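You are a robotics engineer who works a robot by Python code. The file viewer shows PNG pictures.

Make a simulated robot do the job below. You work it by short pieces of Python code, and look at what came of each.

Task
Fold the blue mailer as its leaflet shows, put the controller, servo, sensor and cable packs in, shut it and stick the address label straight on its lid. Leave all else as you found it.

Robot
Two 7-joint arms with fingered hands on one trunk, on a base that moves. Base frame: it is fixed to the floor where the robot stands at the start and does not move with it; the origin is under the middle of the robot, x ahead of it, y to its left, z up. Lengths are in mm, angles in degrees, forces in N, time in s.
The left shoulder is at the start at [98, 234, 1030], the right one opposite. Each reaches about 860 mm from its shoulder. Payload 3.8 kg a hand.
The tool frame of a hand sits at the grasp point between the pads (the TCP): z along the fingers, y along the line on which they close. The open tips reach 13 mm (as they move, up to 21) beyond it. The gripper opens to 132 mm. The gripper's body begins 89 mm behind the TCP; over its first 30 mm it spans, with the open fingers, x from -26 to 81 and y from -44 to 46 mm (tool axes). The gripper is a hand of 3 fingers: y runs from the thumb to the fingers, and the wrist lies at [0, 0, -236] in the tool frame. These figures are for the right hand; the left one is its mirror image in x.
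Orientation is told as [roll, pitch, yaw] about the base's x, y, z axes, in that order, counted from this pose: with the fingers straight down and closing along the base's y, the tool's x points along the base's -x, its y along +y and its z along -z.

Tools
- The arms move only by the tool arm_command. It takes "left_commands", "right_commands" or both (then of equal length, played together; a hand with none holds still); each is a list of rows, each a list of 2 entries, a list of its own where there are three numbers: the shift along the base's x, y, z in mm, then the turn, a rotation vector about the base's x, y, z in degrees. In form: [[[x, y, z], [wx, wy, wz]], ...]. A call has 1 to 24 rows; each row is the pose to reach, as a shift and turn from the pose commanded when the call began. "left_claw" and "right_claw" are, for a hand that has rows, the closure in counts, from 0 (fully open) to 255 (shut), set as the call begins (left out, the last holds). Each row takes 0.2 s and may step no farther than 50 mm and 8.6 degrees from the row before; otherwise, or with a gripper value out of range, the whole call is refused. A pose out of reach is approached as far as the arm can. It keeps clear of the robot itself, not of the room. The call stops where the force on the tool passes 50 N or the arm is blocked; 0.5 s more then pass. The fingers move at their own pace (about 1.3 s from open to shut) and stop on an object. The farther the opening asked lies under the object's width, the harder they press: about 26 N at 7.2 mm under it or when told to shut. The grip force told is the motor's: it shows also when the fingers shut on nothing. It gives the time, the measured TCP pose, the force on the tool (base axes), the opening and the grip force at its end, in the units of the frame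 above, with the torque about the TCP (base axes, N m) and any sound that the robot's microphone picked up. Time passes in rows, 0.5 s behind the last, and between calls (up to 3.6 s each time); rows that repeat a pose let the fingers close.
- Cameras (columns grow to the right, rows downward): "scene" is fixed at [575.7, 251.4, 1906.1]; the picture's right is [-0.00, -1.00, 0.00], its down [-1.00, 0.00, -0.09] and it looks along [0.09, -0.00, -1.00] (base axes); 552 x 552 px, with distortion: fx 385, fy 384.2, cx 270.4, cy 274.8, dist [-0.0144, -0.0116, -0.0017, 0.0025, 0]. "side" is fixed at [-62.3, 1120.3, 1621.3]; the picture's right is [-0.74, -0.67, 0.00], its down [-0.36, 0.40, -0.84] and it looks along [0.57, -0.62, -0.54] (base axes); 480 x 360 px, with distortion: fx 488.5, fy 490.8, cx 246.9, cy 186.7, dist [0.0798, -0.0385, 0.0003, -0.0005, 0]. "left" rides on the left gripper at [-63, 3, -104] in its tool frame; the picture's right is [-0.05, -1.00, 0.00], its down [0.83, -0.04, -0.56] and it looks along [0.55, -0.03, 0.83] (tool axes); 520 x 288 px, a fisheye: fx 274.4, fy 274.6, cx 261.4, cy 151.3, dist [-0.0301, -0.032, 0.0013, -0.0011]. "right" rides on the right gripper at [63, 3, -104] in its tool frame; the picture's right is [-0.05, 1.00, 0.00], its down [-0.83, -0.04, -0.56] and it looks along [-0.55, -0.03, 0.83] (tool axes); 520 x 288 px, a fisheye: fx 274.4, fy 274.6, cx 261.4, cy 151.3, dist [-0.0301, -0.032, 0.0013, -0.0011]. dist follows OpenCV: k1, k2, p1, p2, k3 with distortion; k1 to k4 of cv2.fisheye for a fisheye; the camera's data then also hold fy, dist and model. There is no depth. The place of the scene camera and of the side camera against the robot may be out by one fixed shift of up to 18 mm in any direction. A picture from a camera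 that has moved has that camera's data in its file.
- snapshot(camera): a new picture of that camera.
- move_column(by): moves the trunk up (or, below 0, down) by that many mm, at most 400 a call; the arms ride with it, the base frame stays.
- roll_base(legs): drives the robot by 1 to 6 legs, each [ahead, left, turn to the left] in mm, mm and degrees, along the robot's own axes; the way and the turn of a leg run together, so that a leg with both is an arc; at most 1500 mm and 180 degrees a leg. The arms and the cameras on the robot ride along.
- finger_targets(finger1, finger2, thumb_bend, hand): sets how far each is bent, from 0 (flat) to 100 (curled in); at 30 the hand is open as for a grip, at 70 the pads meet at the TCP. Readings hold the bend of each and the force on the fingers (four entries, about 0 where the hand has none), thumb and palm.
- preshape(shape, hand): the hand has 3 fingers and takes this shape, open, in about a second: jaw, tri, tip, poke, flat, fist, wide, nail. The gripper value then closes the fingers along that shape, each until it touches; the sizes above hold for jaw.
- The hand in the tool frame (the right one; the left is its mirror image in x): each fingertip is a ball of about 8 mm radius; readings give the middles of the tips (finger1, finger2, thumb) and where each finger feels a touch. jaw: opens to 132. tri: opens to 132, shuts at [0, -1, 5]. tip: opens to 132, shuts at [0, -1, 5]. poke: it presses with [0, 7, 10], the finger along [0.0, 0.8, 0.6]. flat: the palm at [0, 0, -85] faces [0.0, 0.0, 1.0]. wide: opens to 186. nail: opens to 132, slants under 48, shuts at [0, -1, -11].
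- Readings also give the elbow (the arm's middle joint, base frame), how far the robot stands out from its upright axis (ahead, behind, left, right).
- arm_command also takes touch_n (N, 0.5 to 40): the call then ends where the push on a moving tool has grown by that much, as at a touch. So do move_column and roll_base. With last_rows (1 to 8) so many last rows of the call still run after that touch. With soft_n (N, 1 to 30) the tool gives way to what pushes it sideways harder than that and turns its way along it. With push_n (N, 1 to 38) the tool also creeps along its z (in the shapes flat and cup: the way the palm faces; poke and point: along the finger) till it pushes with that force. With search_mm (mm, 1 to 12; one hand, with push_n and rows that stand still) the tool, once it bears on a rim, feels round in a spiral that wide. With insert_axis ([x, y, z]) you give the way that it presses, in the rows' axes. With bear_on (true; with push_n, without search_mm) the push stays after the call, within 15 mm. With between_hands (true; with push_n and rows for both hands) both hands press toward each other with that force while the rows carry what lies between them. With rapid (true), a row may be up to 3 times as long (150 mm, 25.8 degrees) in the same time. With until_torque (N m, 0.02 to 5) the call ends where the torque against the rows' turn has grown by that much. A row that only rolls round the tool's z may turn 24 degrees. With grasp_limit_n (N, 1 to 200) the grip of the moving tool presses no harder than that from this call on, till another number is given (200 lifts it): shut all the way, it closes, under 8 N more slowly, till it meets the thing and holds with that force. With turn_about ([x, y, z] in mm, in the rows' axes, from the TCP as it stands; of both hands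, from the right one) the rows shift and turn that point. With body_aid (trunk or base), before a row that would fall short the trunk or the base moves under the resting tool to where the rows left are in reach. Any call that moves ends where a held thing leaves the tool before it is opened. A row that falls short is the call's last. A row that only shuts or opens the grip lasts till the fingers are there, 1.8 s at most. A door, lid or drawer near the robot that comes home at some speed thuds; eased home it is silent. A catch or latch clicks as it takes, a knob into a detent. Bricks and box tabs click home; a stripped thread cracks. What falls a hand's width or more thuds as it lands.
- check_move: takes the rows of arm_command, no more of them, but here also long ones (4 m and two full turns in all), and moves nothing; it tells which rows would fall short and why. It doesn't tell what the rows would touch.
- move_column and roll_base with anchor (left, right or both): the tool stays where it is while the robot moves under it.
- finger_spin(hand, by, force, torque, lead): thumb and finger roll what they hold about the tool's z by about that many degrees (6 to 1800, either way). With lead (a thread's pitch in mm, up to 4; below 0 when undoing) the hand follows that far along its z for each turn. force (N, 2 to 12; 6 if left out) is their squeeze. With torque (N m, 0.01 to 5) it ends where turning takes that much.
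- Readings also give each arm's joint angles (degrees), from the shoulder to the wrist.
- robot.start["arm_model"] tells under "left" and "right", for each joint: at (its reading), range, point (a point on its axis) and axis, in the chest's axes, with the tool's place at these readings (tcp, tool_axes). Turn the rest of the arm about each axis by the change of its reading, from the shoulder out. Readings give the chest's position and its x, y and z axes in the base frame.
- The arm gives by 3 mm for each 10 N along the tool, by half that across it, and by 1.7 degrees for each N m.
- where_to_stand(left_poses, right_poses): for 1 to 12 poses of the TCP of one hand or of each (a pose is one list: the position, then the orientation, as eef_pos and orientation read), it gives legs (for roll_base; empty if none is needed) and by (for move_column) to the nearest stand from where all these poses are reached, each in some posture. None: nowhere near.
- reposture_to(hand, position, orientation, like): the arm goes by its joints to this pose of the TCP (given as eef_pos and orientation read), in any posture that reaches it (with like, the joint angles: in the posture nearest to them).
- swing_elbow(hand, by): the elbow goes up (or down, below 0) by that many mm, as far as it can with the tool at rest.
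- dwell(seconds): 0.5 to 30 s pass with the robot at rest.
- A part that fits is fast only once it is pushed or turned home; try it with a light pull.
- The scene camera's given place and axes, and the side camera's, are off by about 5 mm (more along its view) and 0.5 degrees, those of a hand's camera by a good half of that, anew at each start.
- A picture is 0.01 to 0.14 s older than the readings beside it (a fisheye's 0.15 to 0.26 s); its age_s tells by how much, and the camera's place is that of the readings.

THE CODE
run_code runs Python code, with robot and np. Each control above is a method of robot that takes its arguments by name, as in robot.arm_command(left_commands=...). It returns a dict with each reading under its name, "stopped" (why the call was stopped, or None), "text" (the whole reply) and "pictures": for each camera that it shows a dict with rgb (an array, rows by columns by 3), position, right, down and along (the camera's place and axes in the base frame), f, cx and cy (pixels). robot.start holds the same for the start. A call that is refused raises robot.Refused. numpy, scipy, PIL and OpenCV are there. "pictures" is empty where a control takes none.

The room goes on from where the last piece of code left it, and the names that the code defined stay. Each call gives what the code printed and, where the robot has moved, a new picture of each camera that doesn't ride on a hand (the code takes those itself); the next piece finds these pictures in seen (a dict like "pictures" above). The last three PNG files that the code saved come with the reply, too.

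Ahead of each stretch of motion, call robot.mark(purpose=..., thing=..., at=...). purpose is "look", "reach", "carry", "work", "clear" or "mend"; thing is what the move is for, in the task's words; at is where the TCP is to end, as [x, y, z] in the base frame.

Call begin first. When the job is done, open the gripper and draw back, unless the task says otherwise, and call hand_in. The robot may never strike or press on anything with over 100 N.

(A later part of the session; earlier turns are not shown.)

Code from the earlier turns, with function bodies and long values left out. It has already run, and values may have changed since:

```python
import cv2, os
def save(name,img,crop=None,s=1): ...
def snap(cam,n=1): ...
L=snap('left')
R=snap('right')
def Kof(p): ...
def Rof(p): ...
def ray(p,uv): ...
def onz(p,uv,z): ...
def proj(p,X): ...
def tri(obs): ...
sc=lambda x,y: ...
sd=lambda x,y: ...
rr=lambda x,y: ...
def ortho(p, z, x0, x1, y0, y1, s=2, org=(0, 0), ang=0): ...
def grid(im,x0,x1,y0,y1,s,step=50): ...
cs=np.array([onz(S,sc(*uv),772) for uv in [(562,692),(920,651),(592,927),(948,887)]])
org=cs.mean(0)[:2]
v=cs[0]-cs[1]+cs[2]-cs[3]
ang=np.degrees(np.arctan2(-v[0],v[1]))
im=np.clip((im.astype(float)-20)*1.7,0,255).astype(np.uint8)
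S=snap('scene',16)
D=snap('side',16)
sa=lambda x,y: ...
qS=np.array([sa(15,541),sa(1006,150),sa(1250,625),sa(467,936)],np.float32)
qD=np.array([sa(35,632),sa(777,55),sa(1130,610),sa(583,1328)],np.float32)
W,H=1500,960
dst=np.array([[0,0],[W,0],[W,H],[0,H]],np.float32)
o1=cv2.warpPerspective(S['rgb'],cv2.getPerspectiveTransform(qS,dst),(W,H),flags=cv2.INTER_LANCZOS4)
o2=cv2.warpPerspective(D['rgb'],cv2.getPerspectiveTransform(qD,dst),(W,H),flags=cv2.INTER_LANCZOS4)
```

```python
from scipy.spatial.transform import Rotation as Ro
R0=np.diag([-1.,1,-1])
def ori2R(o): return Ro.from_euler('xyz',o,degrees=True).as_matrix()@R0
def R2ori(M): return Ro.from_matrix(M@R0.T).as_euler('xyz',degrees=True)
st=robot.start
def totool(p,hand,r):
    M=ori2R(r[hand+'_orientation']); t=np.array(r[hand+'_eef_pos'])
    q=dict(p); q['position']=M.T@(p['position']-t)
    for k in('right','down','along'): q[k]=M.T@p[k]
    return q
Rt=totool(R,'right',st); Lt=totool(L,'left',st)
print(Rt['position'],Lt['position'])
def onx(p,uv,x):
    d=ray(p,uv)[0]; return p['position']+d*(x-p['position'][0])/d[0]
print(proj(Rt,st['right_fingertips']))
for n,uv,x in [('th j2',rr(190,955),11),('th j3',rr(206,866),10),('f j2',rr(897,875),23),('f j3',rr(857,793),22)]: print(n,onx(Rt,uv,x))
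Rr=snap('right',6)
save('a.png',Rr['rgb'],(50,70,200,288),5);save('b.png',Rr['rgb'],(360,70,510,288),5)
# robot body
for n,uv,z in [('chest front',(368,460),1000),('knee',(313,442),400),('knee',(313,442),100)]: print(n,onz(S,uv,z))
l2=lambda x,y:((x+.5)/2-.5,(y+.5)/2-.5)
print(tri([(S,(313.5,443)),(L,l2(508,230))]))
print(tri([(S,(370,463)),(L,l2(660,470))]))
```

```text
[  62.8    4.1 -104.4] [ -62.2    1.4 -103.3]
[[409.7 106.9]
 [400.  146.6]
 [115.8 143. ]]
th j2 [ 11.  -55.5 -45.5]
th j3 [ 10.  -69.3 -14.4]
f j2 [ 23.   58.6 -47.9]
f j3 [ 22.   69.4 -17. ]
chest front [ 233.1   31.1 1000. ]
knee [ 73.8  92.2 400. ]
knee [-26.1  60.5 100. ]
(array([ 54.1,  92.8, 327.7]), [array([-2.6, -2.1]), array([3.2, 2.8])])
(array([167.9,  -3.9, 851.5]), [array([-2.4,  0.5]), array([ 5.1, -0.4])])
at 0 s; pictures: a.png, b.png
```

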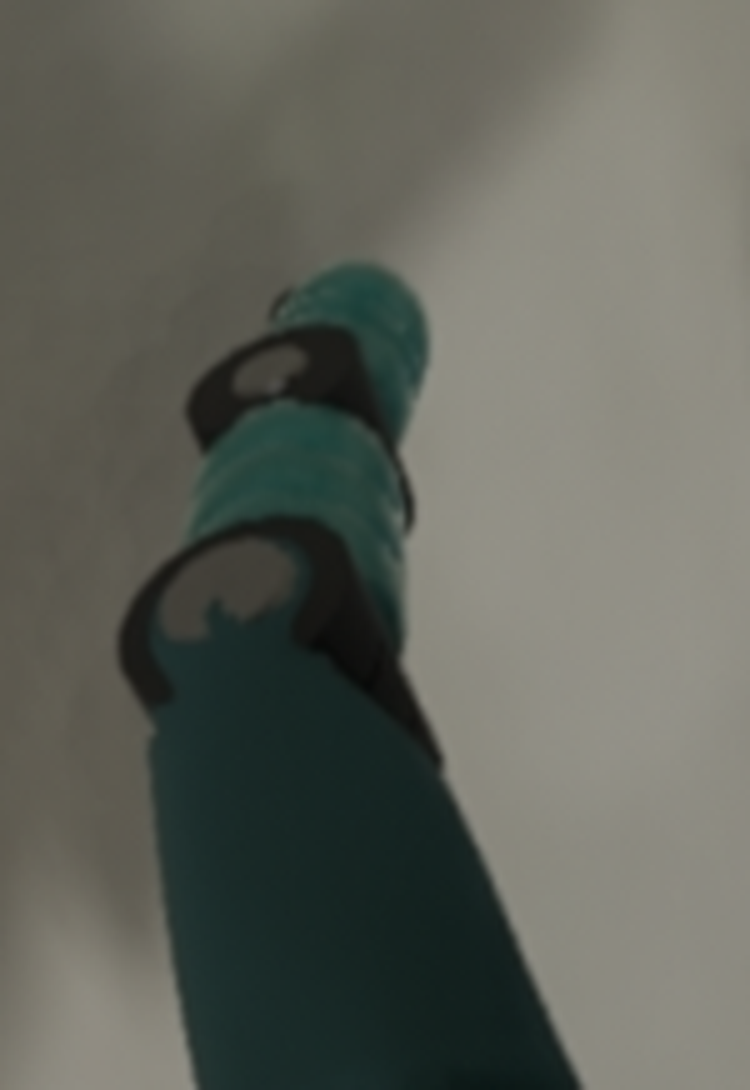

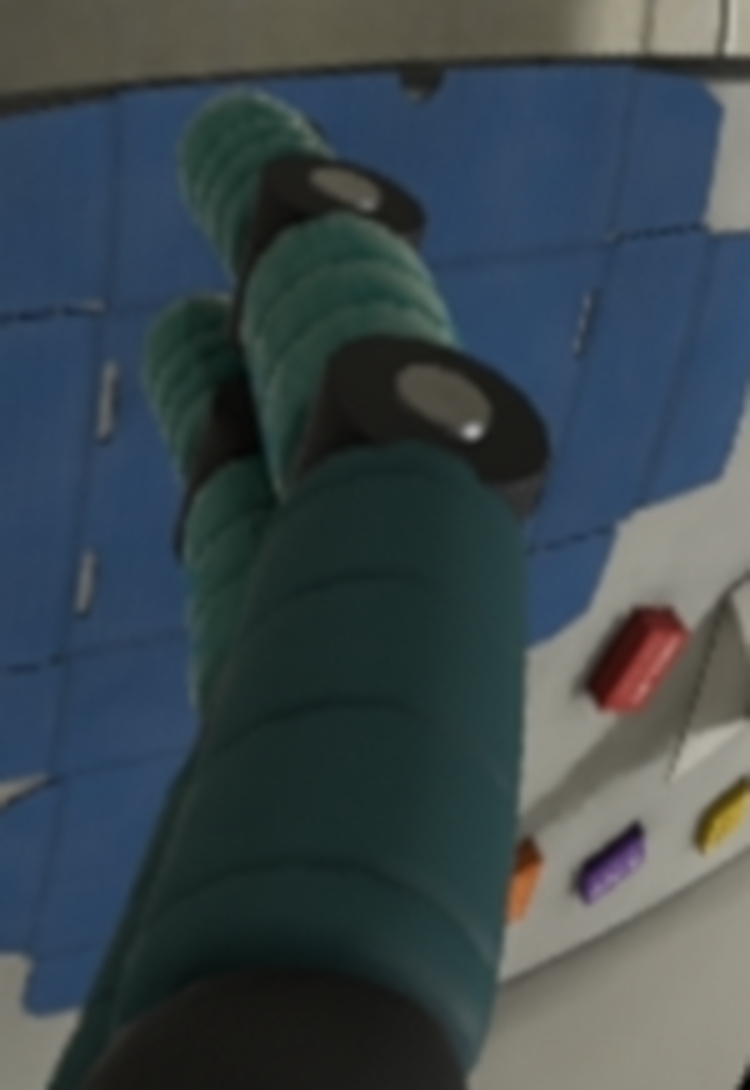

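```python
from scipy.optimize import least_squares
AM=st['arm_model']
def fk_chest(h,q):
    m=AM[h]; Rm=np.eye(3); t=np.zeros(3); pts=[]
    for i in range(7):
        p=np.array(m['point'][i]); a=np.array(m['axis'][i]); a=a/np.linalg.norm(a)
        pts.append(Rm@p+t)
        Ri=Ro.from_rotvec(a*np.radians(q[i]-m['at'][i])).as_matrix()
        t=Rm@(p-Ri@p)+t; Rm=Rm@Ri
    return Rm@np.array(m['tcp'])+t, Rm@np.array(m['tool_axes']).T, np.array(pts)
def chest(r): return np.array(r['chest position']),np.array(r['chest axes']).T
def fk(h,q,ch):
    p,M,pts=fk_chest(h,q); c,C=ch
    return C@p+c,C@M,pts@C.T+c
for h in('left','right'):
    p,M,pts=fk(h,st[h+'_joint angles'],chest(st)); print(p,R2ori(M),pts[1],pts[3],pts[5])
def ik(h,pos,M,ch,q0,w=0.02):
    rg=np.array(AM[h]['range']); q0=np.clip(np.array(q0,float),rg[:,0]+1,rg[:,1]-1)
    def f(q):
        p,N,_=fk(h,q,ch)
        return np.r_[p-pos,Ro.from_matrix(N@M.T).as_rotvec()*200,w*(q-q0)]
    s=least_squares(f,q0,bounds=(rg[:,0],rg[:,1]),max_nfev=60)
    return s.x,np.linalg.norm(s.fun[:6])
# blank from the right hand camera
for z in (765,770,775,780):
    a=onz(Rr,rr(586,998),z);b=onz(Rr,rr(570,872),z);c=onz(Rr,rr(1034,808),z)
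    print(z,a,b,c,np.linalg.norm(a-b),np.linalg.norm(c-b))
print(onz(S,sc(1156,637),772),onz(S,sc(1184,847),772),onz(S,sc(351,940),772))
print(robot.where_to_stand(left_poses=[[530,120,785,0,0,96],[1040,120,785,0,0,-84],[750,100,1070,0,0,-84]],right_poses=[[700,20,790,0,0,96]])['text'])
```

```text
[358.9  97.2 952.2] [-0.   0.1 -0. ] [  98.5  234.7 1029.4] [ 387.5  373.  1076. ] [ 359.3   97.3 1188.4]
[ 459.  -214.8 1026.9] [-0.   0.1  0.1] [  95.6 -231.  1040.4] [ 304.     1.2 1126.6] [ 459.3 -214.8 1263.2]
765 [ 782.8 -171.4  765. ] [ 636.9 -186.8  765. ] [573.6 379.2 765. ] 146.71790251126956 569.5212437829015
770 [ 777.6 -171.9  770. ] [ 633.7 -187.2  770. ] [571.2 371.1 770. ] 144.7244527488881 561.7831834054165
775 [ 772.3 -172.4  775. ] [ 630.4 -187.5  775. ] [568.8 363.1 775. ] 142.73100298650687 554.0451230279315
780 [ 767.1 -173.   780. ] [ 627.1 -187.8  780. ] [566.4 355.1 780. ] 140.73755322412543 546.3070626504465
[ 778.4 -184.6  772. ] [ 638.7 -197.8  772. ] [579.9 347.7 772. ]
legs: [[375.0, 300.0, 0.0], [0.0, 0.0, -60.0]]
by: 100.0
at 0 s; pictures: scene, side
```

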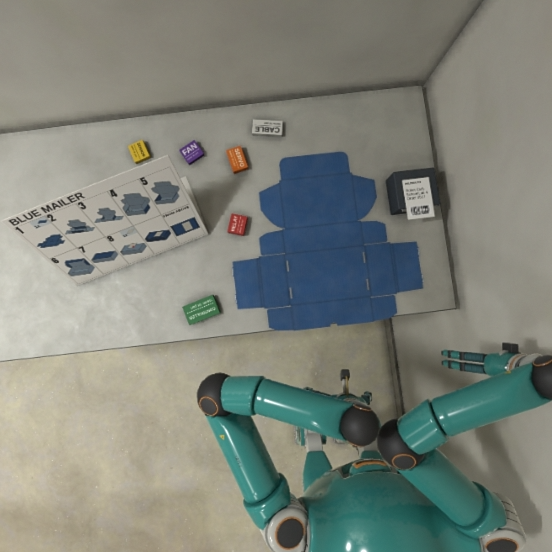

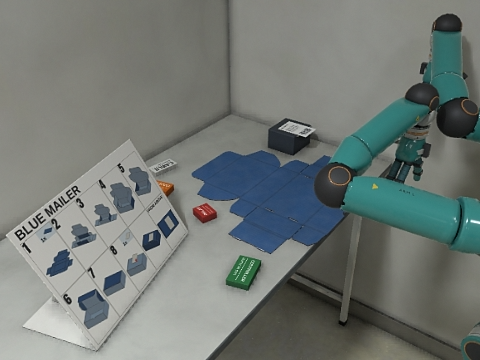

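```python
BO=np.array([670.5,95.,775.]); BA=6.3
def Rz(a): return Ro.from_euler('z',a,degrees=True).as_matrix()
def Rx(a): return Ro.from_euler('x',a,degrees=True).as_matrix()
def Ry(a): return Ro.from_euler('y',a,degrees=True).as_matrix()
def B(p): return BO+np.array(p,float)@Rz(BA).T
def Bi(p): return (np.array(p,float)-BO)@Rz(BA)
def BR(M): return Rz(BA)@M
def standchest(u0,v0,dz,head=0):
    c,C=chest(st); Z=Rz(BA+head); o=B([u0,v0,0]); o[2]=0
    return o+Z@(c+[0,0,dz]),Z@C
qn={'left':[70,40,-30,80,-40,80,0],'right':[70,40,30,80,40,80,0]}
def test(h,p,M,ch,q0=None):
    best=None
    for j7 in(-100,0,100):
        q=np.array(qn[h] if q0 is None else q0,float); q[6]=j7
        x,e=ik(h,B(p),BR(M),ch,q)
        c=e+0.002*np.abs(x-q)[:6].sum()
        if best is None or c<best[0]: best=(c,x,e)
    _,x,e=best
    print(h,p,'q',x.round(),'err',round(e,1),'elbow',Bi(fk(h,x,ch)[2][3]).round())
    return x
for u0 in(-520,-440):
  ch=standchest(u0,110,100); print(u0)
  for yaw in(0,90,180,270):
    print('yaw',yaw)
    test('right',[20,-70,13],Rz(yaw)@R0,ch)
    test('left',[-120,60,13],Rz(yaw)@R0,ch)
```

```text
-520
yaw 0
right [20, -70, 13] q [ 84. -23.  51.  96. 129. 113.  60.] err 0.0 elbow [-235.   52.  152.]
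left [-120, 60, 13] q [ 104.   29.  -77.  104. -105.   88.    8.] err 0.0 elbow [-109.  358.  268.]
yaw 90
right [20, -70, 13] q [ 84. -23.  51.  96. 129. 113. -30.] err 0.0 elbow [-235.   52.  152.]
left [-120, 60, 13] q [  99.   28.  -71.  104. -109.   93.   96.] err 0.0 elbow [-118.  359.  241.]
yaw 180
right [20, -70, 13] q [  84.  -23.   51.   96.  129.  113. -120.] err 0.0 elbow [-235.   52.  152.]
left [-120, 60, 13] q [ 105.   29.  -79.  104. -104.   86. -172.] err 0.0 elbow [-107.  358.  276.]
yaw 270
right [20, -70, 13] q [ 84. -23.  51.  96. 129. 113. 150.] err 0.0 elbow [-235.   52.  152.]
left [-120, 60, 13] q [ 103.   29.  -77.  104. -106.   88.  -83.] err 0.0 elbow [-110.  358.  265.]
-440
yaw 0
right [20, -70, 13] q [148. -23. 147. 114.  93.  61.  32.] err 4.3 elbow [-138.  126.  400.]
left [-120, 60, 13] q [ 103.   26.  -79.  117. -108.   90.   22.] err 0.0 elbow [-32. 346. 256.]
yaw 90
right [20, -70, 13] q [  75.   59.  -47.  115. -110.   97.   66.] err 0.0 elbow [-124. -331.  223.]
left [-120, 60, 13] q [  96.   25.  -73.  117. -112.   98.  110.] err 0.0 elbow [-46. 348. 219.]
yaw 180
right [20, -70, 13] q [  74.   58.  -46.  115. -111.   98.  -24.] err 0.0 elbow [-125. -330.  221.]
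left [-120, 60, 13] q [ 101.   26.  -78.  117. -109.   92. -158.] err 0.0 elbow [-35. 347. 249.]
yaw 270
right [20, -70, 13] q [  74.   58.  -46.  115. -111.   98. -114.] err 0.0 elbow [-126. -329.  219.]
left [-120, 60, 13] q [ 102.   26.  -79.  117. -108.   91.  -68.] err 0.0 elbow [-33. 346. 252.]
at 0 s; pictures: none, as the robot has not moved
```

```python
qn={'left':[80,40,-55,100,-105,95,0],'right':[80,40,-55,100,-105,95,0]}
for u0,v0,hd in[(-490,190,-6.3),(-470,220,-16)]:
    ch=standchest(u0,v0,100,hd); print(u0,v0,hd,B([u0,v0,0]))
    test('right',[20,-40,13],Rz(90)@R0,ch)
    test('right',[20,-40,13],Rz(0)@R0,ch)
    test('right',[0,-175,30],Rz(90)@R0,ch)
    test('right',[0,-280,10],Rz(180)@R0,ch)
    test('right',[0,-120,160],Rz(180)@R0,ch)
    test('right',[130,-215,80],Ry(-70)@Rz(-90)@R0,ch)
    test('left',[-150,60,0],Rz(90)@R0,ch)
    test('left',[120,130,20],Rx(-40)@R0,ch)
    test('left',[0,280,10],R0,ch)
    test('left',[0,120,160],R0,ch)
    test('left',[372,60,10],Rz(-90)@R0,ch)
    test('left',[76,60,290],Rz(-90)@R0,ch)
    test('left',[0,0,13],Rz(90)@R0,ch)
```

```text
-490 190 -6.3 [162.6 230.1 775. ]
right [20, -40, 13] q [  85.   55.  -55.   98. -107.   92.   52.] err 0.0 elbow [-186. -256.  248.]
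right [20, -40, 13] q [  80.   51.  -45.   98. -113.   99.  139.] err 0.0 elbow [-194. -247.  217.]
right [0, -175, 30] q [  71.   69.  -39.   99. -105.   93.   35.] err 0.0 elbow [-260. -323.  258.]
right [0, -280, 10] q [  67.   76.  -38.   87. -101.   85.  -72.] err 0.0 elbow [-291. -344.  277.]
right [0, -120, 160] q [ 89.  70. -39. 104. -93. 106. -44.] err 0.0 elbow [-219. -306.  314.]
right [130, -215, 80] q [  36.   53.   -7.  107. -164.   36. -143.] err 0.0 elbow [-377. -301.  131.]
left [-150, 60, 0] q [  92.   17.  -68.  103. -118.  101.  107.] err 0.0 elbow [-91. 350. 192.]
left [120, 130, 20] q [  78.   34.  -33.   75. -102.   72.  -47.] err 0.0 elbow [-105.  476.  167.]
left [0, 280, 10] q [  82.   54.  -54.  110. -110.   95.  -15.] err 0.0 elbow [-103.  560.  230.]
left [0, 120, 160] q [ 107.   31.  -52.   92. -100.  110.   -4.] err 0.0 elbow [-47. 400. 301.]
left [372, 60, 10] q [ 112.   10.  -70.   11. -102.   53. -147.] err 137.8 elbow [-79. 276. 294.]
left [76, 60, 290] q [ 130.   18.  -51.   49. -100.  113. -116.] err 0.0 elbow [-69. 296. 414.]
left [0, 0, 13] q [ 104.    9.  -64.   62. -113.   92.   78.] err 0.0 elbow [-87. 286. 250.]
-470 220 -16 [179.2 262.1 775. ]
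right [20, -40, 13] q [  91.   47.  -58.   92. -108.   92.   46.] err 0.0 elbow [-208. -233.  246.]
right [20, -40, 13] q [  85.   43.  -49.   92. -114.   99.  133.] err 0.0 elbow [-214. -223.  216.]
right [0, -175, 30] q [  80.   59.  -43.   92. -108.   96.   28.] err 0.0 elbow [-275. -291.  245.]
right [0, -280, 10] q [  77.   65.  -42.   78. -106.   90.  -79.] err 0.0 elbow [-298. -308.  255.]
right [0, -120, 160] q [ 96.  60. -44.  98. -96. 107. -50.] err 0.0 elbow [-237. -281.  310.]
right [130, -215, 80] q [  51.   58.  -26.  101. -164.   30. -135.] err 0.0 elbow [-379. -298.  166.]
left [-150, 60, 0] q [  89.   21.  -66.  108. -118.  103.  116.] err 0.0 elbow [-46. 335. 183.]
left [120, 130, 20] q [  66.   41.  -25.   90. -107.   72.  -37.] err 0.0 elbow [-71. 505. 144.]
left [0, 280, 10] q [  74.   63.  -50.  121. -109.   94.   -4.] err 0.0 elbow [-49. 575. 235.]
left [0, 120, 160] q [103.  39. -49. 102. -98. 111.   7.] err 0.0 elbow [  7. 400. 293.]
left [372, 60, 10] q [ 112.   17.  -75.   11.  -94.   59. -146.] err 104.5 elbow [-29. 271. 296.]
left [76, 60, 290] q [ 125.   30.  -51.   66.  -95.  115. -101.] err 0.0 elbow [ -6. 320. 403.]
left [0, 0, 13] q [ 100.   18.  -62.   73. -114.   94.   89.] err 0.0 elbow [-33. 297. 238.]
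at 0 s; pictures: none, as the robot has not moved
```

```python
def show(r,hs=('left','right')):
    print('t',r.get('t'),'stopped:',r.get('stopped'))
    for h in hs:
        if h+'_eef_pos' not in r: continue
        print(h,'box',Bi(r[h+'_eef_pos']),'ori',r[h+'_orientation'],'F',np.array(r[h+'_wrist_force'])@Rz(BA),'open',r[h+'_opening'],'ff',r[h+'_finger forces'])
        print('   q',r[h+'_joint angles'],'elbow',Bi(r[h+'_elbow']),'bend',r[h+'_bend'],'tips',r[h+'_fingertips'])
    for k in r:
        if 'sound' in k or 'touch' in k or 'heard' in k: print(k,r[k])
robot.mark(purpose='reach',thing='blue mailer',at=[600,-15,1140])
r=robot.move_column(by=110); print(r['text'])
r=robot.roll_base(legs=[[163,288,-10]]); print(r['text'])
```

```text
t: 2.0
left_eef_pos: [360.4, 95.9, 1062.1]
left_orientation: [0.1, 0.1, 0.1]
left_wrist_force: [0.0, -0.2, -1.1]
left_moment: [-0.01, 0.03, 0.01]
left_opening: 132.0
left_finger_force: 0.1
left_shape: jaw
left_bend: [30.0, 30.0, 30.0]
left_finger forces: [0.0, 0.1, 0.1, 0.0, 0.0, 0.1]
left_fingertips: [[-12.0, 74.5, 4.9], [12.1, 73.7, 4.5], [0.8, -75.2, 4.5]]
left_joint angles: [100.9, 51.1, -43.9, 120.4, -72.6, 112.5, 5.5]
left_elbow: [355.4, 371.6, 1174.3]
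right_eef_pos: [459.7, -215.5, 1136.3]
right_orientation: [-0.2, 0.1, -0.1]
right_wrist_force: [-0.2, 0.0, 0.0]
right_moment: [-0.02, -0.02, 0.0]
right_opening: 131.9
right_finger_force: 0.0
right_shape: jaw
right_bend: [30.0, 30.0, 30.0]
right_finger forces: [0.0, 0.1, 0.0, 0.0, 0.0, 0.0]
right_fingertips: [[12.1, 73.9, 5.2], [-11.5, 73.8, 6.1], [-0.3, -75.1, 4.1]]
right_joint angles: [137.4, -19.1, 92.7, 97.8, 73.0, 115.2, 34.6]
right_elbow: [282.8, -14.3, 1240.5]
trunk travel left (down, up): [-435.0, 47.0]
robot x, y, heading: [0.3, 1.0, -0.2]
stands out: [511.0, 280.0, 441.0, 318.0]
chest position: [18.9, 0.0, 1138.5]
chest axes: [[0.9495, 0.0, -0.3137], [0.0, 1.0, -0.0001], [0.3137, 0.0, 0.9495]]
t: 5.2
left_eef_pos: [555.1, 309.5, 1062.6]
left_orientation: [0.1, -0.2, -9.6]
left_wrist_force: [-0.4, 0.1, -0.5]
left_moment: [0.02, -0.04, 0.0]
left_opening: 132.0
left_finger_force: 0.0
left_shape: jaw
left_bend: [30.0, 30.0, 30.0]
left_finger forces: [0.0, 0.0, 0.0, 0.0, 0.0, 0.0]
left_fingertips: [[-12.0, 74.5, 4.9], [12.1, 73.7, 4.5], [0.8, -75.2, 4.5]]
left_joint angles: [100.9, 51.2, -43.9, 120.5, -72.6, 112.5, 5.5]
left_elbow: [598.6, 580.7, 1177.7]
right_eef_pos: [600.9, -15.2, 1137.8]
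right_orientation: [0.0, 0.0, -9.7]
right_wrist_force: [-0.5, -0.1, -0.2]
right_moment: [0.02, -0.01, -0.02]
right_opening: 131.9
right_finger_force: 0.1
right_shape: jaw
right_bend: [30.0, 30.0, 30.0]
right_finger forces: [0.1, 0.0, 0.1, 0.0, 0.0, 0.0]
right_fingertips: [[12.1, 73.9, 5.2], [-11.5, 73.8, 6.1], [-0.3, -75.1, 4.1]]
right_joint angles: [137.5, -19.1, 92.6, 97.9, 73.0, 115.2, 34.5]
right_elbow: [463.6, 214.1, 1238.4]
trunk travel left (down, up): [-435.0, 47.0]
robot x, y, heading: [185.5, 276.8, -9.7]
stands out: [509.0, 280.0, 441.0, 319.0]
chest position: [201.8, 271.4, 1138.6]
chest axes: [[0.9365, -0.1591, -0.3123], [0.1677, 0.9858, 0.0005], [0.3078, -0.0529, 0.95]]
at 5 s; pictures: scene, side
```

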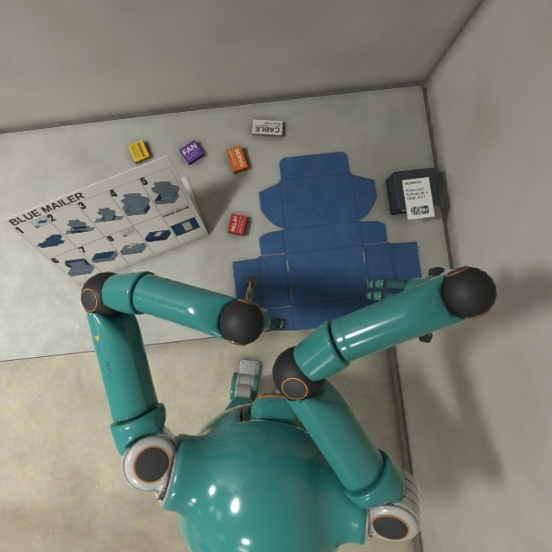

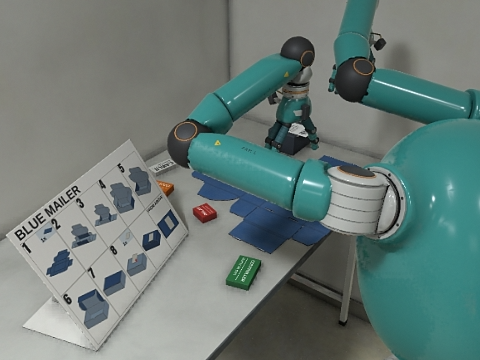

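```python
L=snap('left',4);R=snap('right',4)
save('a.png',np.vstack([L['rgb'],R['rgb']]),None,2.4)
ch=chest(r)
q0=np.array(r['right_joint angles'])
for yaw in (0,90,180):
  q1=test('right',[20,-50,170],Rz(yaw)@R0,ch)
  for s in np.linspace(0,1,6):
    p,M,pts=fk('right',q0+s*(q1-q0),ch); print('   ',Bi(p).round(),'wrist',Bi(pts[5]).round(),'elbow',Bi(pts[3]).round())
```

```text
right [20, -50, 170] q [  89.   46.  -49.   87. -100.  106.  130.] err 0.0 elbow [-218. -213.  327.]
    [ -82. -102.  362.] wrist [ -82. -102.  599.] elbow [-193.  141.  464.]
    [-253. -199.  483.] wrist [-140. -134.  680.] elbow [-163.   67.  460.]
    [-365.  -92.  602.] wrist [-162. -102.  722.] elbow [-149.   -8.  439.]
    [-281.   99.  600.] wrist [-120.  -42.  700.] elbow [-152.  -80.  405.]
    [-80. 142. 417.] wrist [-37. -10. 593.] elbow [-174. -149.  366.]
    [ 20. -50. 170.] wrist [ 20. -50. 406.] elbow [-218. -213.  327.]
right [20, -50, 170] q [  89.   45.  -48.   87. -101.  107.   40.] err 0.0 elbow [-218. -212.  325.]
    [ -82. -102.  362.] wrist [ -82. -102.  599.] elbow [-193.  141.  464.]
    [-253. -198.  482.] wrist [-139. -135.  679.] elbow [-163.   67.  459.]
    [-364.  -92.  601.] wrist [-161. -103.  721.] elbow [-149.   -8.  438.]
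    [-280.   98.  599.] wrist [-119.  -44.  699.] elbow [-152.  -79.  404.]
    [-79. 141. 417.] wrist [-36. -12. 592.] elbow [-174. -148.  364.]
    [ 20. -50. 170.] wrist [ 20. -50. 406.] elbow [-218. -212.  325.]
right [20, -50, 170] q [  88.   45.  -47.   87. -101.  107.  -50.] err 0.0 elbow [-217. -212.  323.]
    [ -82. -102.  362.] wrist [ -82. -102.  599.] elbow [-193.  141.  464.]
    [-253. -198.  481.] wrist [-138. -135.  678.] elbow [-163.   67.  458.]
    [-363.  -92.  600.] wrist [-159. -105.  719.] elbow [-149.   -7.  436.]
    [-278.   96.  598.] wrist [-118.  -46.  698.] elbow [-152.  -79.  402.]
    [-79. 139. 416.] wrist [-36. -14. 591.] elbow [-174. -148.  362.]
    [ 20. -50. 170.] wrist [ 20. -50. 406.] elbow [-217. -212.  323.]
at 5 s; pictures: a.png
```

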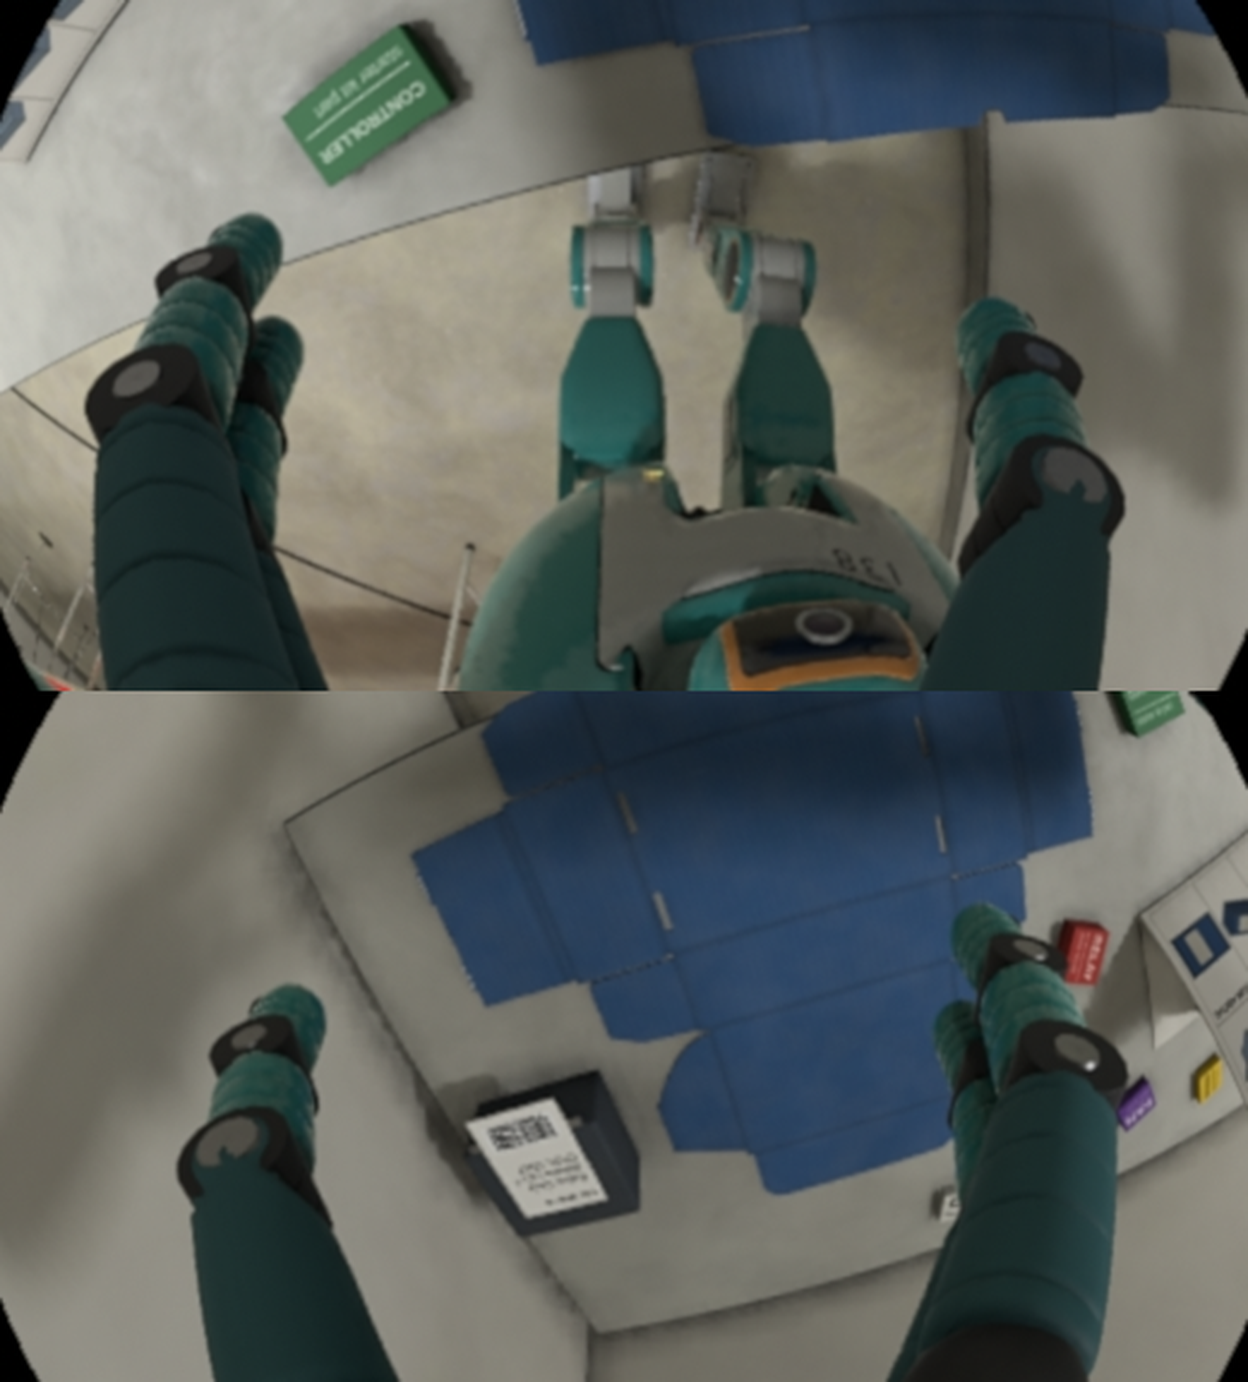

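```python
def bortho(p,w=0,u0=-170,u1=400,v0=-330,v1=330,s=2,gain=1.6,step=50):
    im=ortho(p,BO[2]+w,u0,u1,v0,v1,s,BO[:2],BA)
    im=np.clip((im.astype(float)-15)*gain,0,255).astype(np.uint8)
    return grid(im,u0,u1,v0,v1,s,step)
save('a.png',bortho(R)); save('b.png',bortho(L,0,-190,0,-250,450))
```

```text
at 5 s; pictures: a.png, b.png
```

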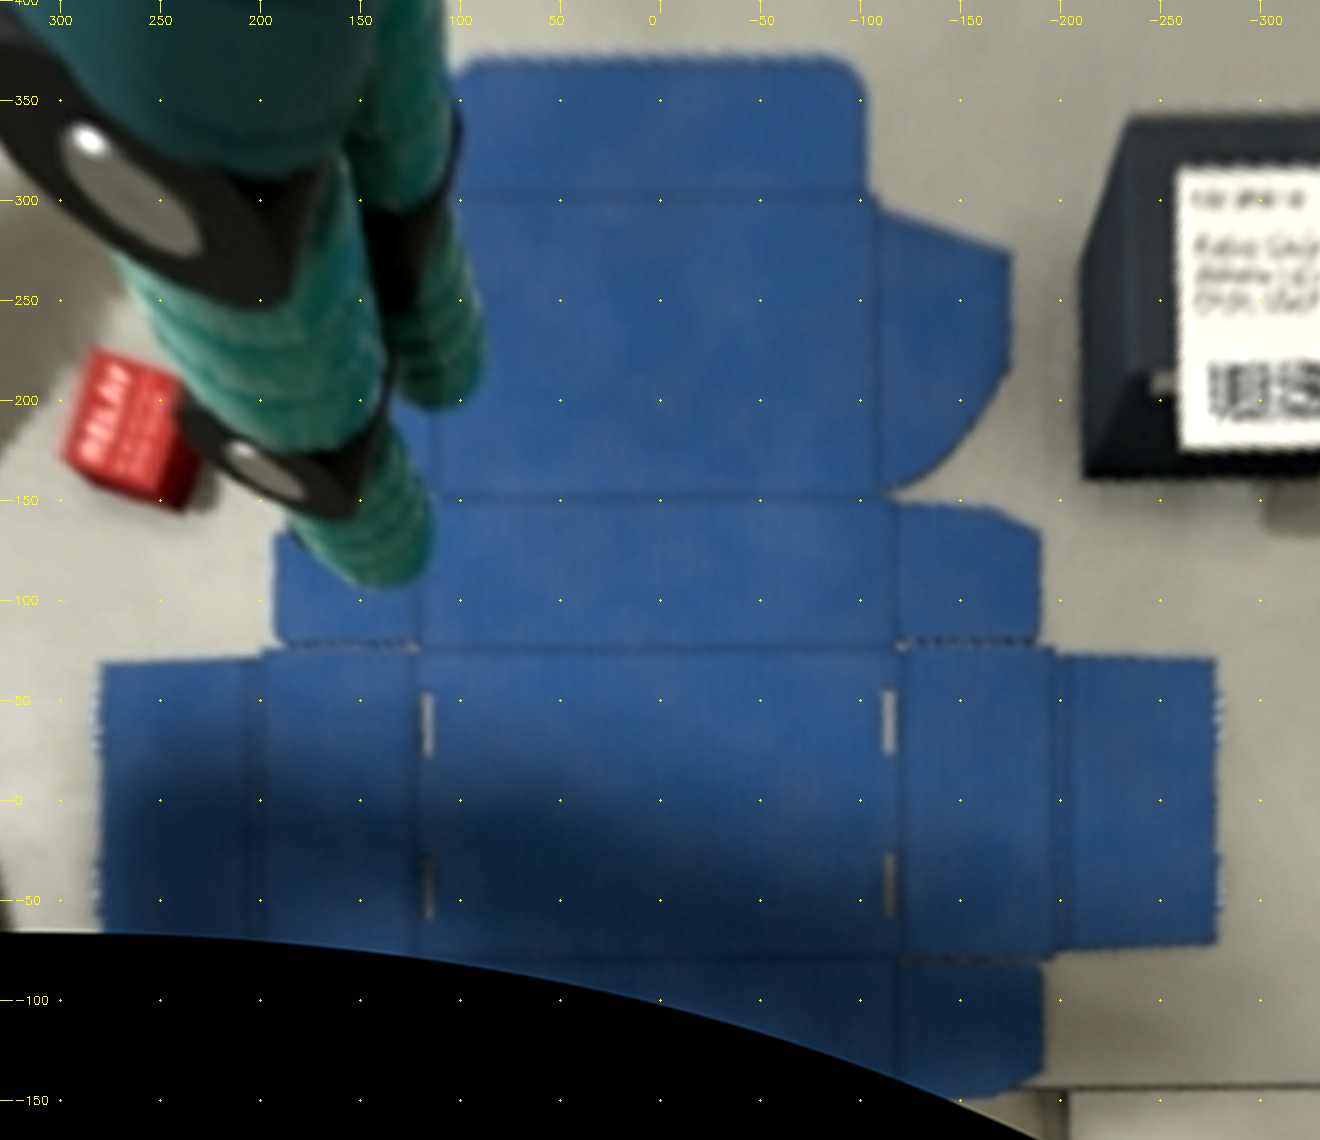

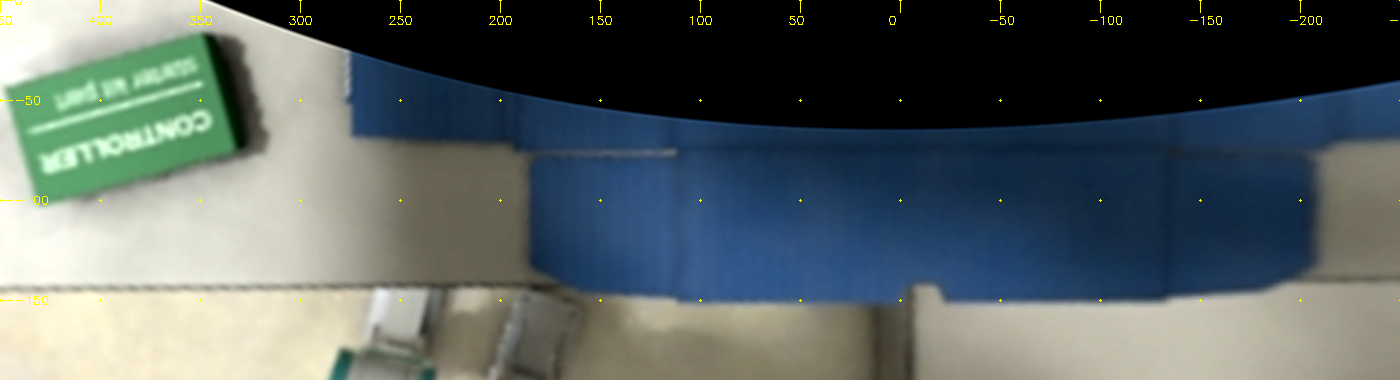

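```python
last=r
cmd={h:(np.array(r[h+'_eef_pos']),ori2R(r[h+'_orientation'])) for h in('left','right')}
def sync(r,hs=('left','right')):
    for h in hs: cmd[h]=(np.array(r[h+'_eef_pos'],float),ori2R(r[h+'_orientation']))
def mark(purpose,thing,pbox): robot.mark(purpose=purpose,thing=thing,at=[round(float(x),1) for x in B(pbox)])
CAL=[('right',R,r),('left',L,r)]
tp=[30,-60,130]; M=BR(R0)
q1=test('right',tp,R0,chest(r))
mark('reach','blue mailer',tp)
try:
    r=robot.reposture_to(hand='right',position=B(tp).tolist(),orientation=R2ori(M).tolist(),like=q1.tolist())
    show(r); sync(r,['right']); last=r
except robot.Refused as e: print('refused',e)
```

```text
right [30, -60, 130] q [  86.   44.  -50.   84. -104.  103.  127.] err 0.0 elbow [-221. -212.  308.]
t 13.0 stopped: None
left box [-91.6 226.6 287.6] ori [0.1, -0.1, -9.6] F [ 0.   0.3 -0.2] open 132.0 ff [0.0, 0.1, 0.0, 0.0, 0.1, 0.1]
   q [100.8, 51.1, -43.9, 120.5, -72.6, 112.5, 5.5] elbow [-18.2 490.7 402.7] bend [30.0, 30.0, 30.0] tips [[-12.0, 74.5, 4.9], [12.1, 73.7, 4.5], [0.8, -75.2, 4.5]]
right box [ 30.7 -60.2 130.5] ori [-0.2, -0.1, 6.3] F [-1.3  0.4  0.5] open 132.0 ff [0.0, 0.0, 0.1, 0.0, 0.0, 0.0]
   q [86.5, 45.3, -51.8, 84.1, -102.7, 101.4, 127.3] elbow [-219.2 -215.8  314. ] bend [30.0, 30.0, 30.0] tips [[12.1, 73.9, 5.2], [-11.5, 73.8, 6.1], [-0.3, -75.1, 4.1]]
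at 13 s; pictures: scene, side
```

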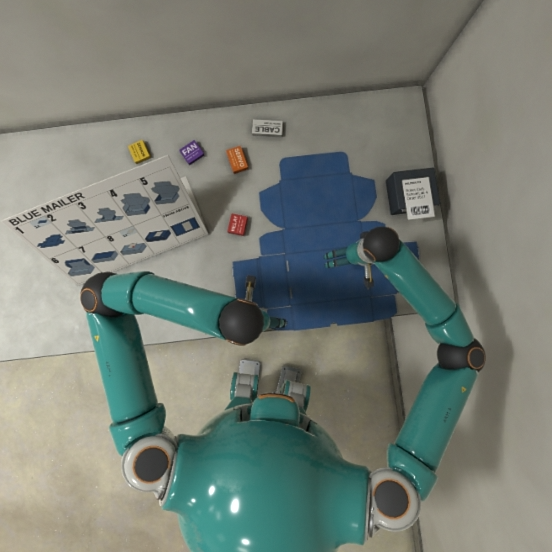

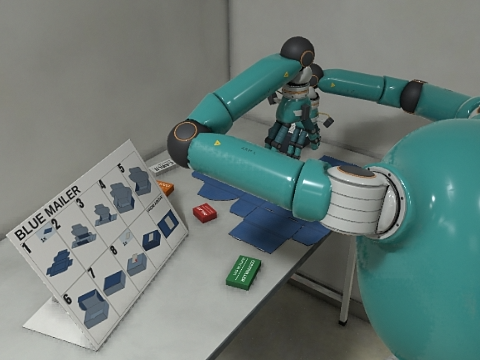

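```python
from scipy.spatial.transform import Slerp
R=snap('right',4); CAL.append(('right',R,r))
def dense(h,wps):
    # wps: list of (box pos, box rot or None); returns dense poses (base) and a cost in rows
    P=[cmd[h][0]];Ms=[cmd[h][1]]
    for p,M in wps:
        P.append(B(p)); Ms.append(Ms[-1] if M is None else BR(M))
    return np.array(P),Ms
def plan(h,wps,v,wv,smooth):
    P,Ms=dense(h,wps)
    c=[max(np.linalg.norm(P[i+1]-P[i])/v,np.degrees(Ro.from_matrix(Ms[i+1]@Ms[i].T).magnitude())/wv,1e-3) for i in range(len(P)-1)]
    s=np.r_[0,np.cumsum(c)]; sl=Slerp(s,Ro.from_matrix(Ms))
    def at(f):
        t=np.clip(f*s[-1],0,s[-1])
        return np.array([np.interp(t,s,P[:,k]) for k in range(3)]),sl(t).as_matrix()
    return at,s[-1]
def rows_for(h,poses):
    p0,M0=cmd[h]
    return [[(p-p0).round(2).tolist(),Ro.from_matrix(M@M0.T).as_rotvec(degrees=True).round(3).tolist()] for p,M in poses]
def go(left=None,right=None,v=35,wv=7,hold=0,check=False,ease=True,quiet=False,**kw):
    global last
    W={h:w for h,w in(('left',left),('right',right)) if w is not None}
    pl={h:plan(h,w,v,wv,True) for h,w in W.items()}
    T=max(x[1] for x in pl.values())
    n=max(1,int(np.ceil(T-1e-6)))
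    if ease and n>=4:
        st_=np.r_[.5,np.ones(n-1),.5]; fr=np.cumsum(st_)/st_.sum()
    else: fr=np.arange(1,n+1)/n
    fr=list(fr)+[1.]*hold
    res=None
    nch=int(np.ceil(len(fr)/24)); per=int(np.ceil(len(fr)/nch))
    for i in range(0,len(fr),per):
        poses={h:[pl[h][0](f) for f in fr[i:i+per]] for h in W}
        a={h+'_commands':rows_for(h,poses[h]) for h in W}
        if check:
            print(robot.check_move(**a)['text']); continue
        res=robot.arm_command(**a,**kw); last=res
        for h in W: cmd[h]=poses[h][-1]
        if res['stopped'] or 'push_n' in kw or 'soft_n' in kw: sync(res,list(W))
        if res['stopped']: break
    if res is not None and not quiet: show(res,list(W))
    return res
mark('reach','blue mailer',[-140,70,60])
r=robot.preshape(shape='nail',hand='left'); show(r,['left'])
go(left=[([-140,70,60],Rz(90)@R0)],right=[([30,-60,45],R0)],check=True)
r=go(left=[([-140,70,60],Rz(90)@R0)],right=[([30,-60,45],R0)],left_claw=170,right_claw=80)
L=snap('left',4);R=snap('right',4);CAL+=[('right',R,r),('left',L,r)]
save('a.png',np.vstack([L['rgb'],R['rgb']]),None,2.4)
```

```text
t 13.9 stopped: None
left box [-91.6 226.5 287.7] ori [0.1, -0.1, -9.6] F [0.1 0.1 0.2] open 132.0 ff [0.0, 0.0, 0.0, 0.0, 0.0, 0.0]
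   q [100.8, 51.1, -43.9, 120.5, -72.6, 112.5, 5.5] elbow [-18.2 490.7 402.7] bend [30.0, 30.0, 30.0] tips [[-12.0, 74.5, 4.9], [12.1, 73.7, 4.5], [0.8, -75.2, 4.5]]
every row is in reach
left fingertips at the last pose, as now bent (base frame): [[449.0, 153.0, 830.0], [452.0, 130.0, 830.0], [599.0, 158.0, 831.0]]
right fingertips at the last pose, as now bent (base frame): [[686.0, 111.0, 815.0], [710.0, 114.0, 815.0], [714.0, -36.0, 815.0]]
t 17.7 stopped: None
left box [-139.2   68.9   59. ] ori [0.1, -0.1, 96.3] F [ 0.5  0.3 -0.4] open 42.7 ff [0.0, 0.0, 0.0, 0.0, 0.0, 0.0]
   q [99.0, 23.9, -79.6, 103.8, -99.0, 85.0, 116.8] elbow [-30.4 345.3 328.1] bend [60.0, 60.0, 43.0] tips [[-12.0, 30.0, -11.2], [12.4, 29.5, -10.9], [-0.2, -31.1, -12.1]]
right box [ 30.1 -60.1  42.9] ori [-0.2, 0.0, 6.3] F [-0.   0.7  0.5] open 88.1 ff [0.1, 0.0, 0.0, 0.0, 0.0, 0.1]
   q [79.3, 42.3, -54.3, 81.7, -109.1, 94.0, 125.3] elbow [-232.7 -207.3  266.6] bend [43.0, 43.0, 44.0] tips [[12.3, 52.8, 6.2], [-12.1, 53.3, 5.9], [0.3, -53.6, 3.7]]
at 18 s; pictures: scene, side, a.png
```

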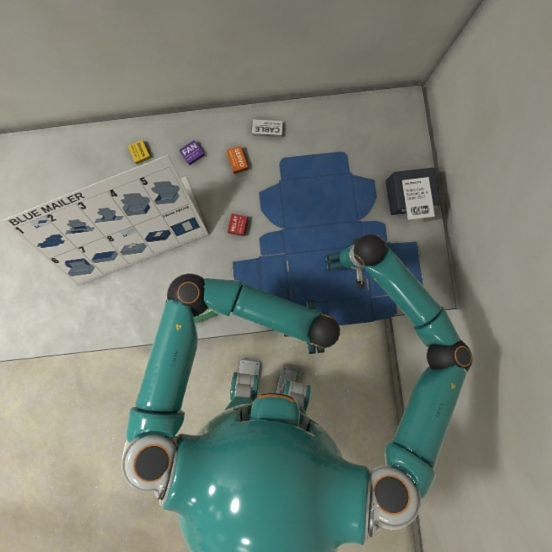

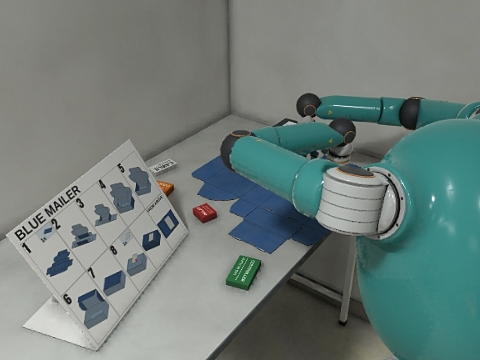

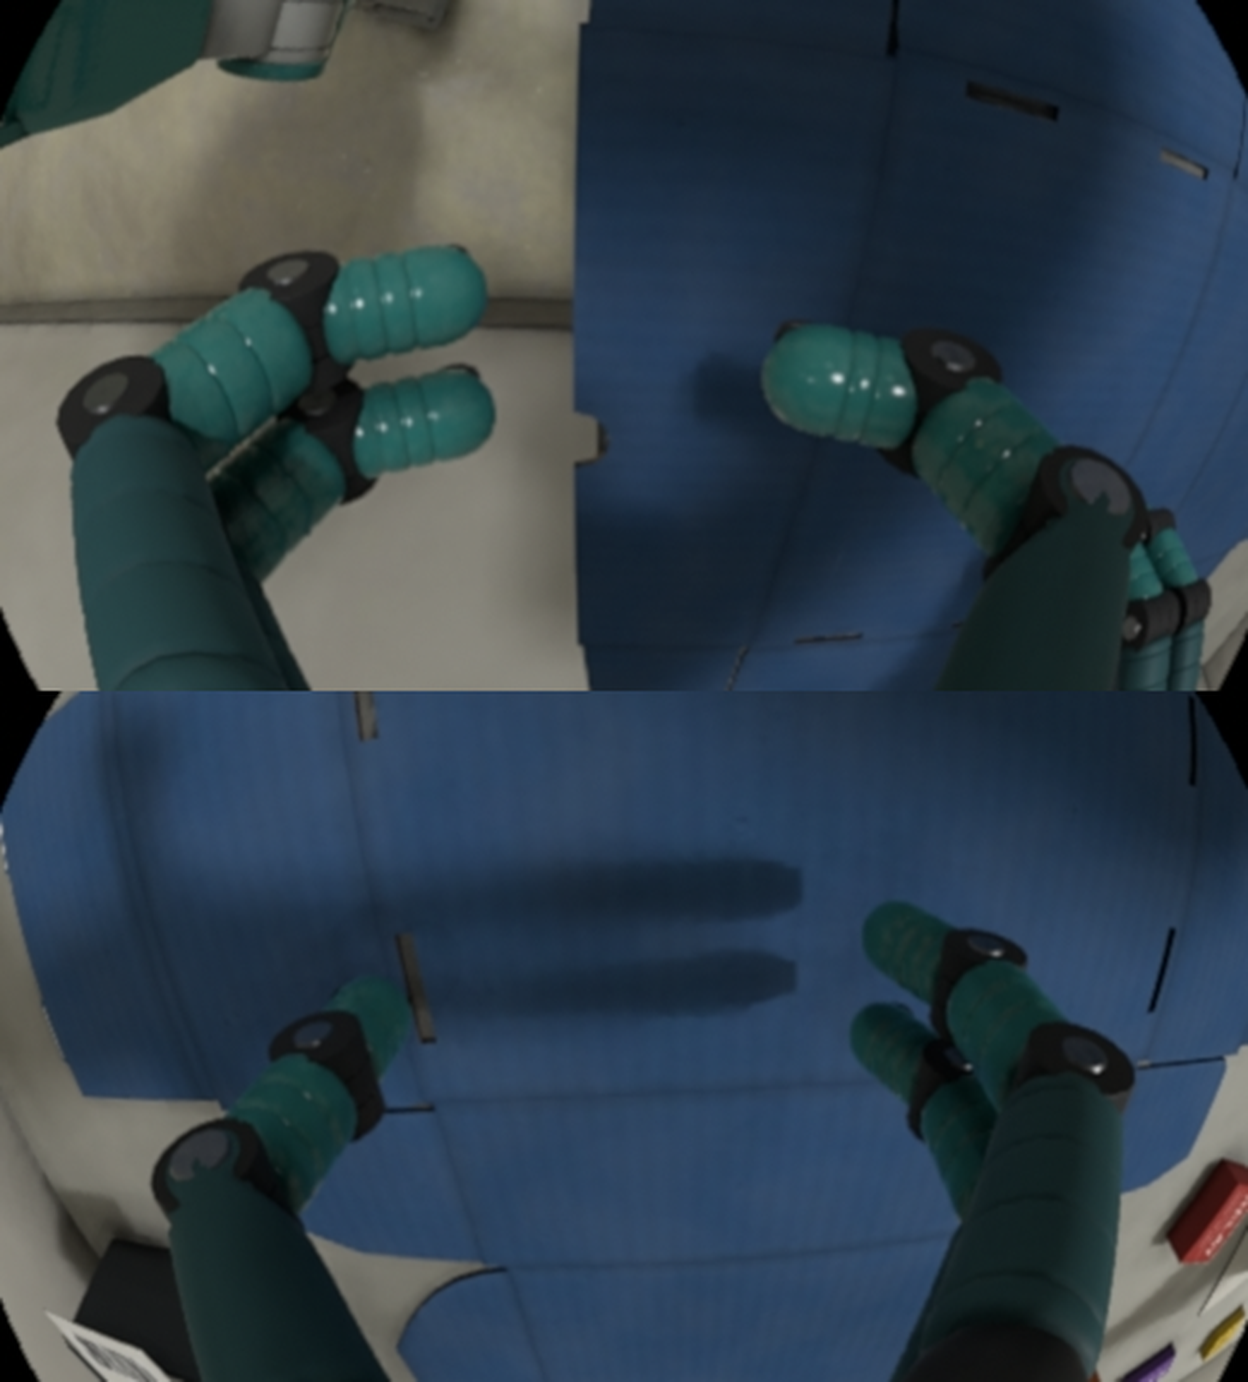

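```python
Lt=totool(L,'left',r); l24=lambda x,y:((x+.5)/2.4-.5,(y+.5)/2.4-.5)
for n,uv,x in [('f j2',l24(107,390),-23),('f j3',l24(287,272),-22),('f nail',l24(464,246),-14),('th j2',l24(1100,487),-11),('th j3',l24(953,354),-10),('th nail',l24(783,326),-2)]: print(n,onx(Lt,uv,x))
print(proj(Lt,r['left_fingertips'])*2.4)
mark('work','blue mailer',[30,-48,14])
r=go(right=[([30,-48,28],R0),([30,-48,-2],None)],v=8,touch_n=4)
print(r['text'][-900:])
```

```text
f j2 [-23.   67.4 -55.4]
f j3 [-22.   54.2 -21.2]
f nail [-14.   31.4   6.7]
th j2 [-11.  -68.1 -53.2]
th j3 [-10.  -56.4 -17.4]
th nail [ -2.  -30.    2.7]
[[449.4 299.8]
 [464.8 415. ]
 [802.5 376.8]]
t 19.7 stopped: stopped in row 6 (right hand): the force on the tool changed by as much as was asked; the commanded pose now lies on the row's line, as far along as the tool got
right box [ 29.3 -46.8  22.7] ori [-0.1, -0.1, 6.3] F [ 0.1 -0.1  0.5] open 88.2 ff [0.1, 0.2, 0.1, 0.0, 0.1, 0.0]
   q [78.2, 40.2, -55.5, 80.6, -110.8, 92.1, 126.1] elbow [-228.3 -198.8  256.5] bend [42.0, 42.0, 44.0] tips [[12.0, 54.1, 4.8], [-11.8, 54.0, 5.3], [0.3, -53.6, 3.7]]
on: [-0.1, -0.1, 6.3]
right_wrist_force: [0.1, -0.1, 0.5]
right_moment: [0.03, 0.02, -0.01]
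right_opening: 88.2
right_finger_force: 0.1
right_shape: jaw
right_bend: [42.0, 42.0, 44.0]
right_finger forces: [0.1, 0.2, 0.1, 0.0, 0.1, 0.0]
right_fingertips: [[12.0, 54.1, 4.8], [-11.8, 54.0, 5.3], [0.3, -53.6, 3.7]]
right_joint angles: [78.2, 40.2, -55.5, 80.6, -110.8, 92.1, 126.1]
right_elbow: [465.4, -127.7, 1031.5]
right joints allow a turn about the tool's z of: [50.0, -300.0]
trunk travel left (down, up): [-435.0, 47.0]
robot x, y, heading: [185.8, 277.1, -9.7]
stands out: [601.0, 280.0, 312.0, 426.0]
chest position: [202.6, 272.9, 1138.7]
chest axes: [[0.9362, -0.1592, -0.3132], [0.1677, 0.9858, 0.0], [0.3088, -0.0525, 0.9497]]
stopped in row 6 (right hand): the force on the tool changed by as much as was asked; the commanded pose now lies on the row's line, as far along as the tool got
at 20 s; pictures: scene, side
```

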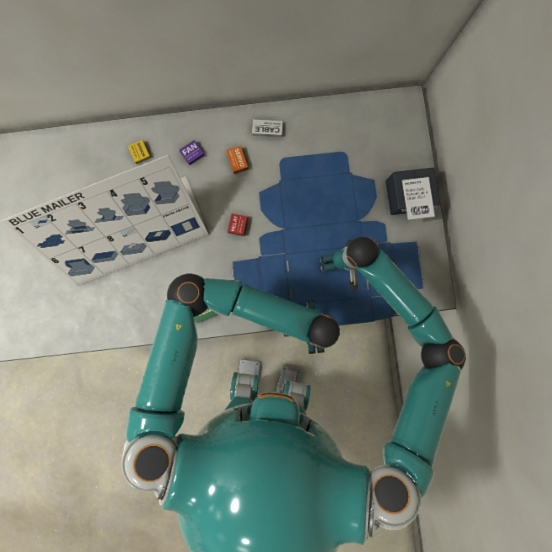

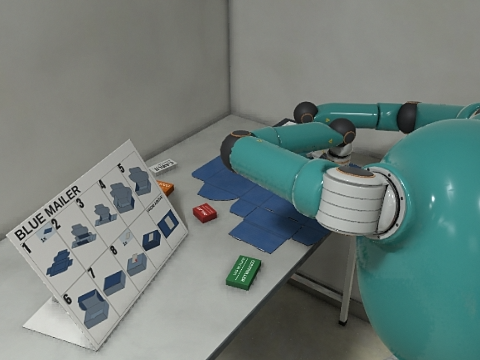

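```python
r=robot.arm_command(right_commands=[[[0,0,0],[0,0,0]]]*4,push_n=7,bear_on=True); sync(r,['right']); last=r; show(r,['right'])
print(r['text'][-500:])
R=snap('right',4);L2=snap('left',4);CAL+=[('right',R,r)]
save('a.png',np.vstack([L2['rgb'],R['rgb']]),None,2.4)
```

```text
t 20.7 stopped: None
right box [ 30.6 -47.4  21. ] ori [0.6, 0.2, 6.4] F [-0.6  0.5  6.7] open 90.4 ff [1.6, 3.4, 0.0, 0.0, 2.3, 0.1]
   q [78.0, 40.1, -55.4, 80.1, -110.4, 91.8, 125.4] elbow [-227.9 -199.5  256.4] bend [42.0, 42.0, 43.0] tips [[12.0, 54.1, 4.8], [-12.1, 52.9, 5.1], [-0.6, -55.4, 4.2]]
right_touch [[10.8, 56.9, 14.2], [-12.5, 56.1, 13.8], [-1.4, -61.4, 13.1]]
_touch: [[10.8, 56.9, 14.2], [-12.5, 56.1, 13.8], [-1.4, -61.4, 13.1]]
right_joint angles: [78.0, 40.1, -55.4, 80.1, -110.4, 91.8, 125.4]
right_elbow: [465.9, -128.3, 1031.4]
right joints allow a turn about the tool's z of: [50.0, -300.0]
trunk travel left (down, up): [-435.0, 47.0]
robot x, y, heading: [185.7, 277.1, -9.7]
stands out: [602.0, 280.0, 312.0, 426.0]
chest position: [202.1, 273.1, 1138.8]
chest axes: [[0.9364, -0.1593, -0.3126], [0.1677, 0.9858, -0.0001], [0.3081, -0.0524, 0.9499]]
at 21 s; pictures: scene, side, a.png
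```

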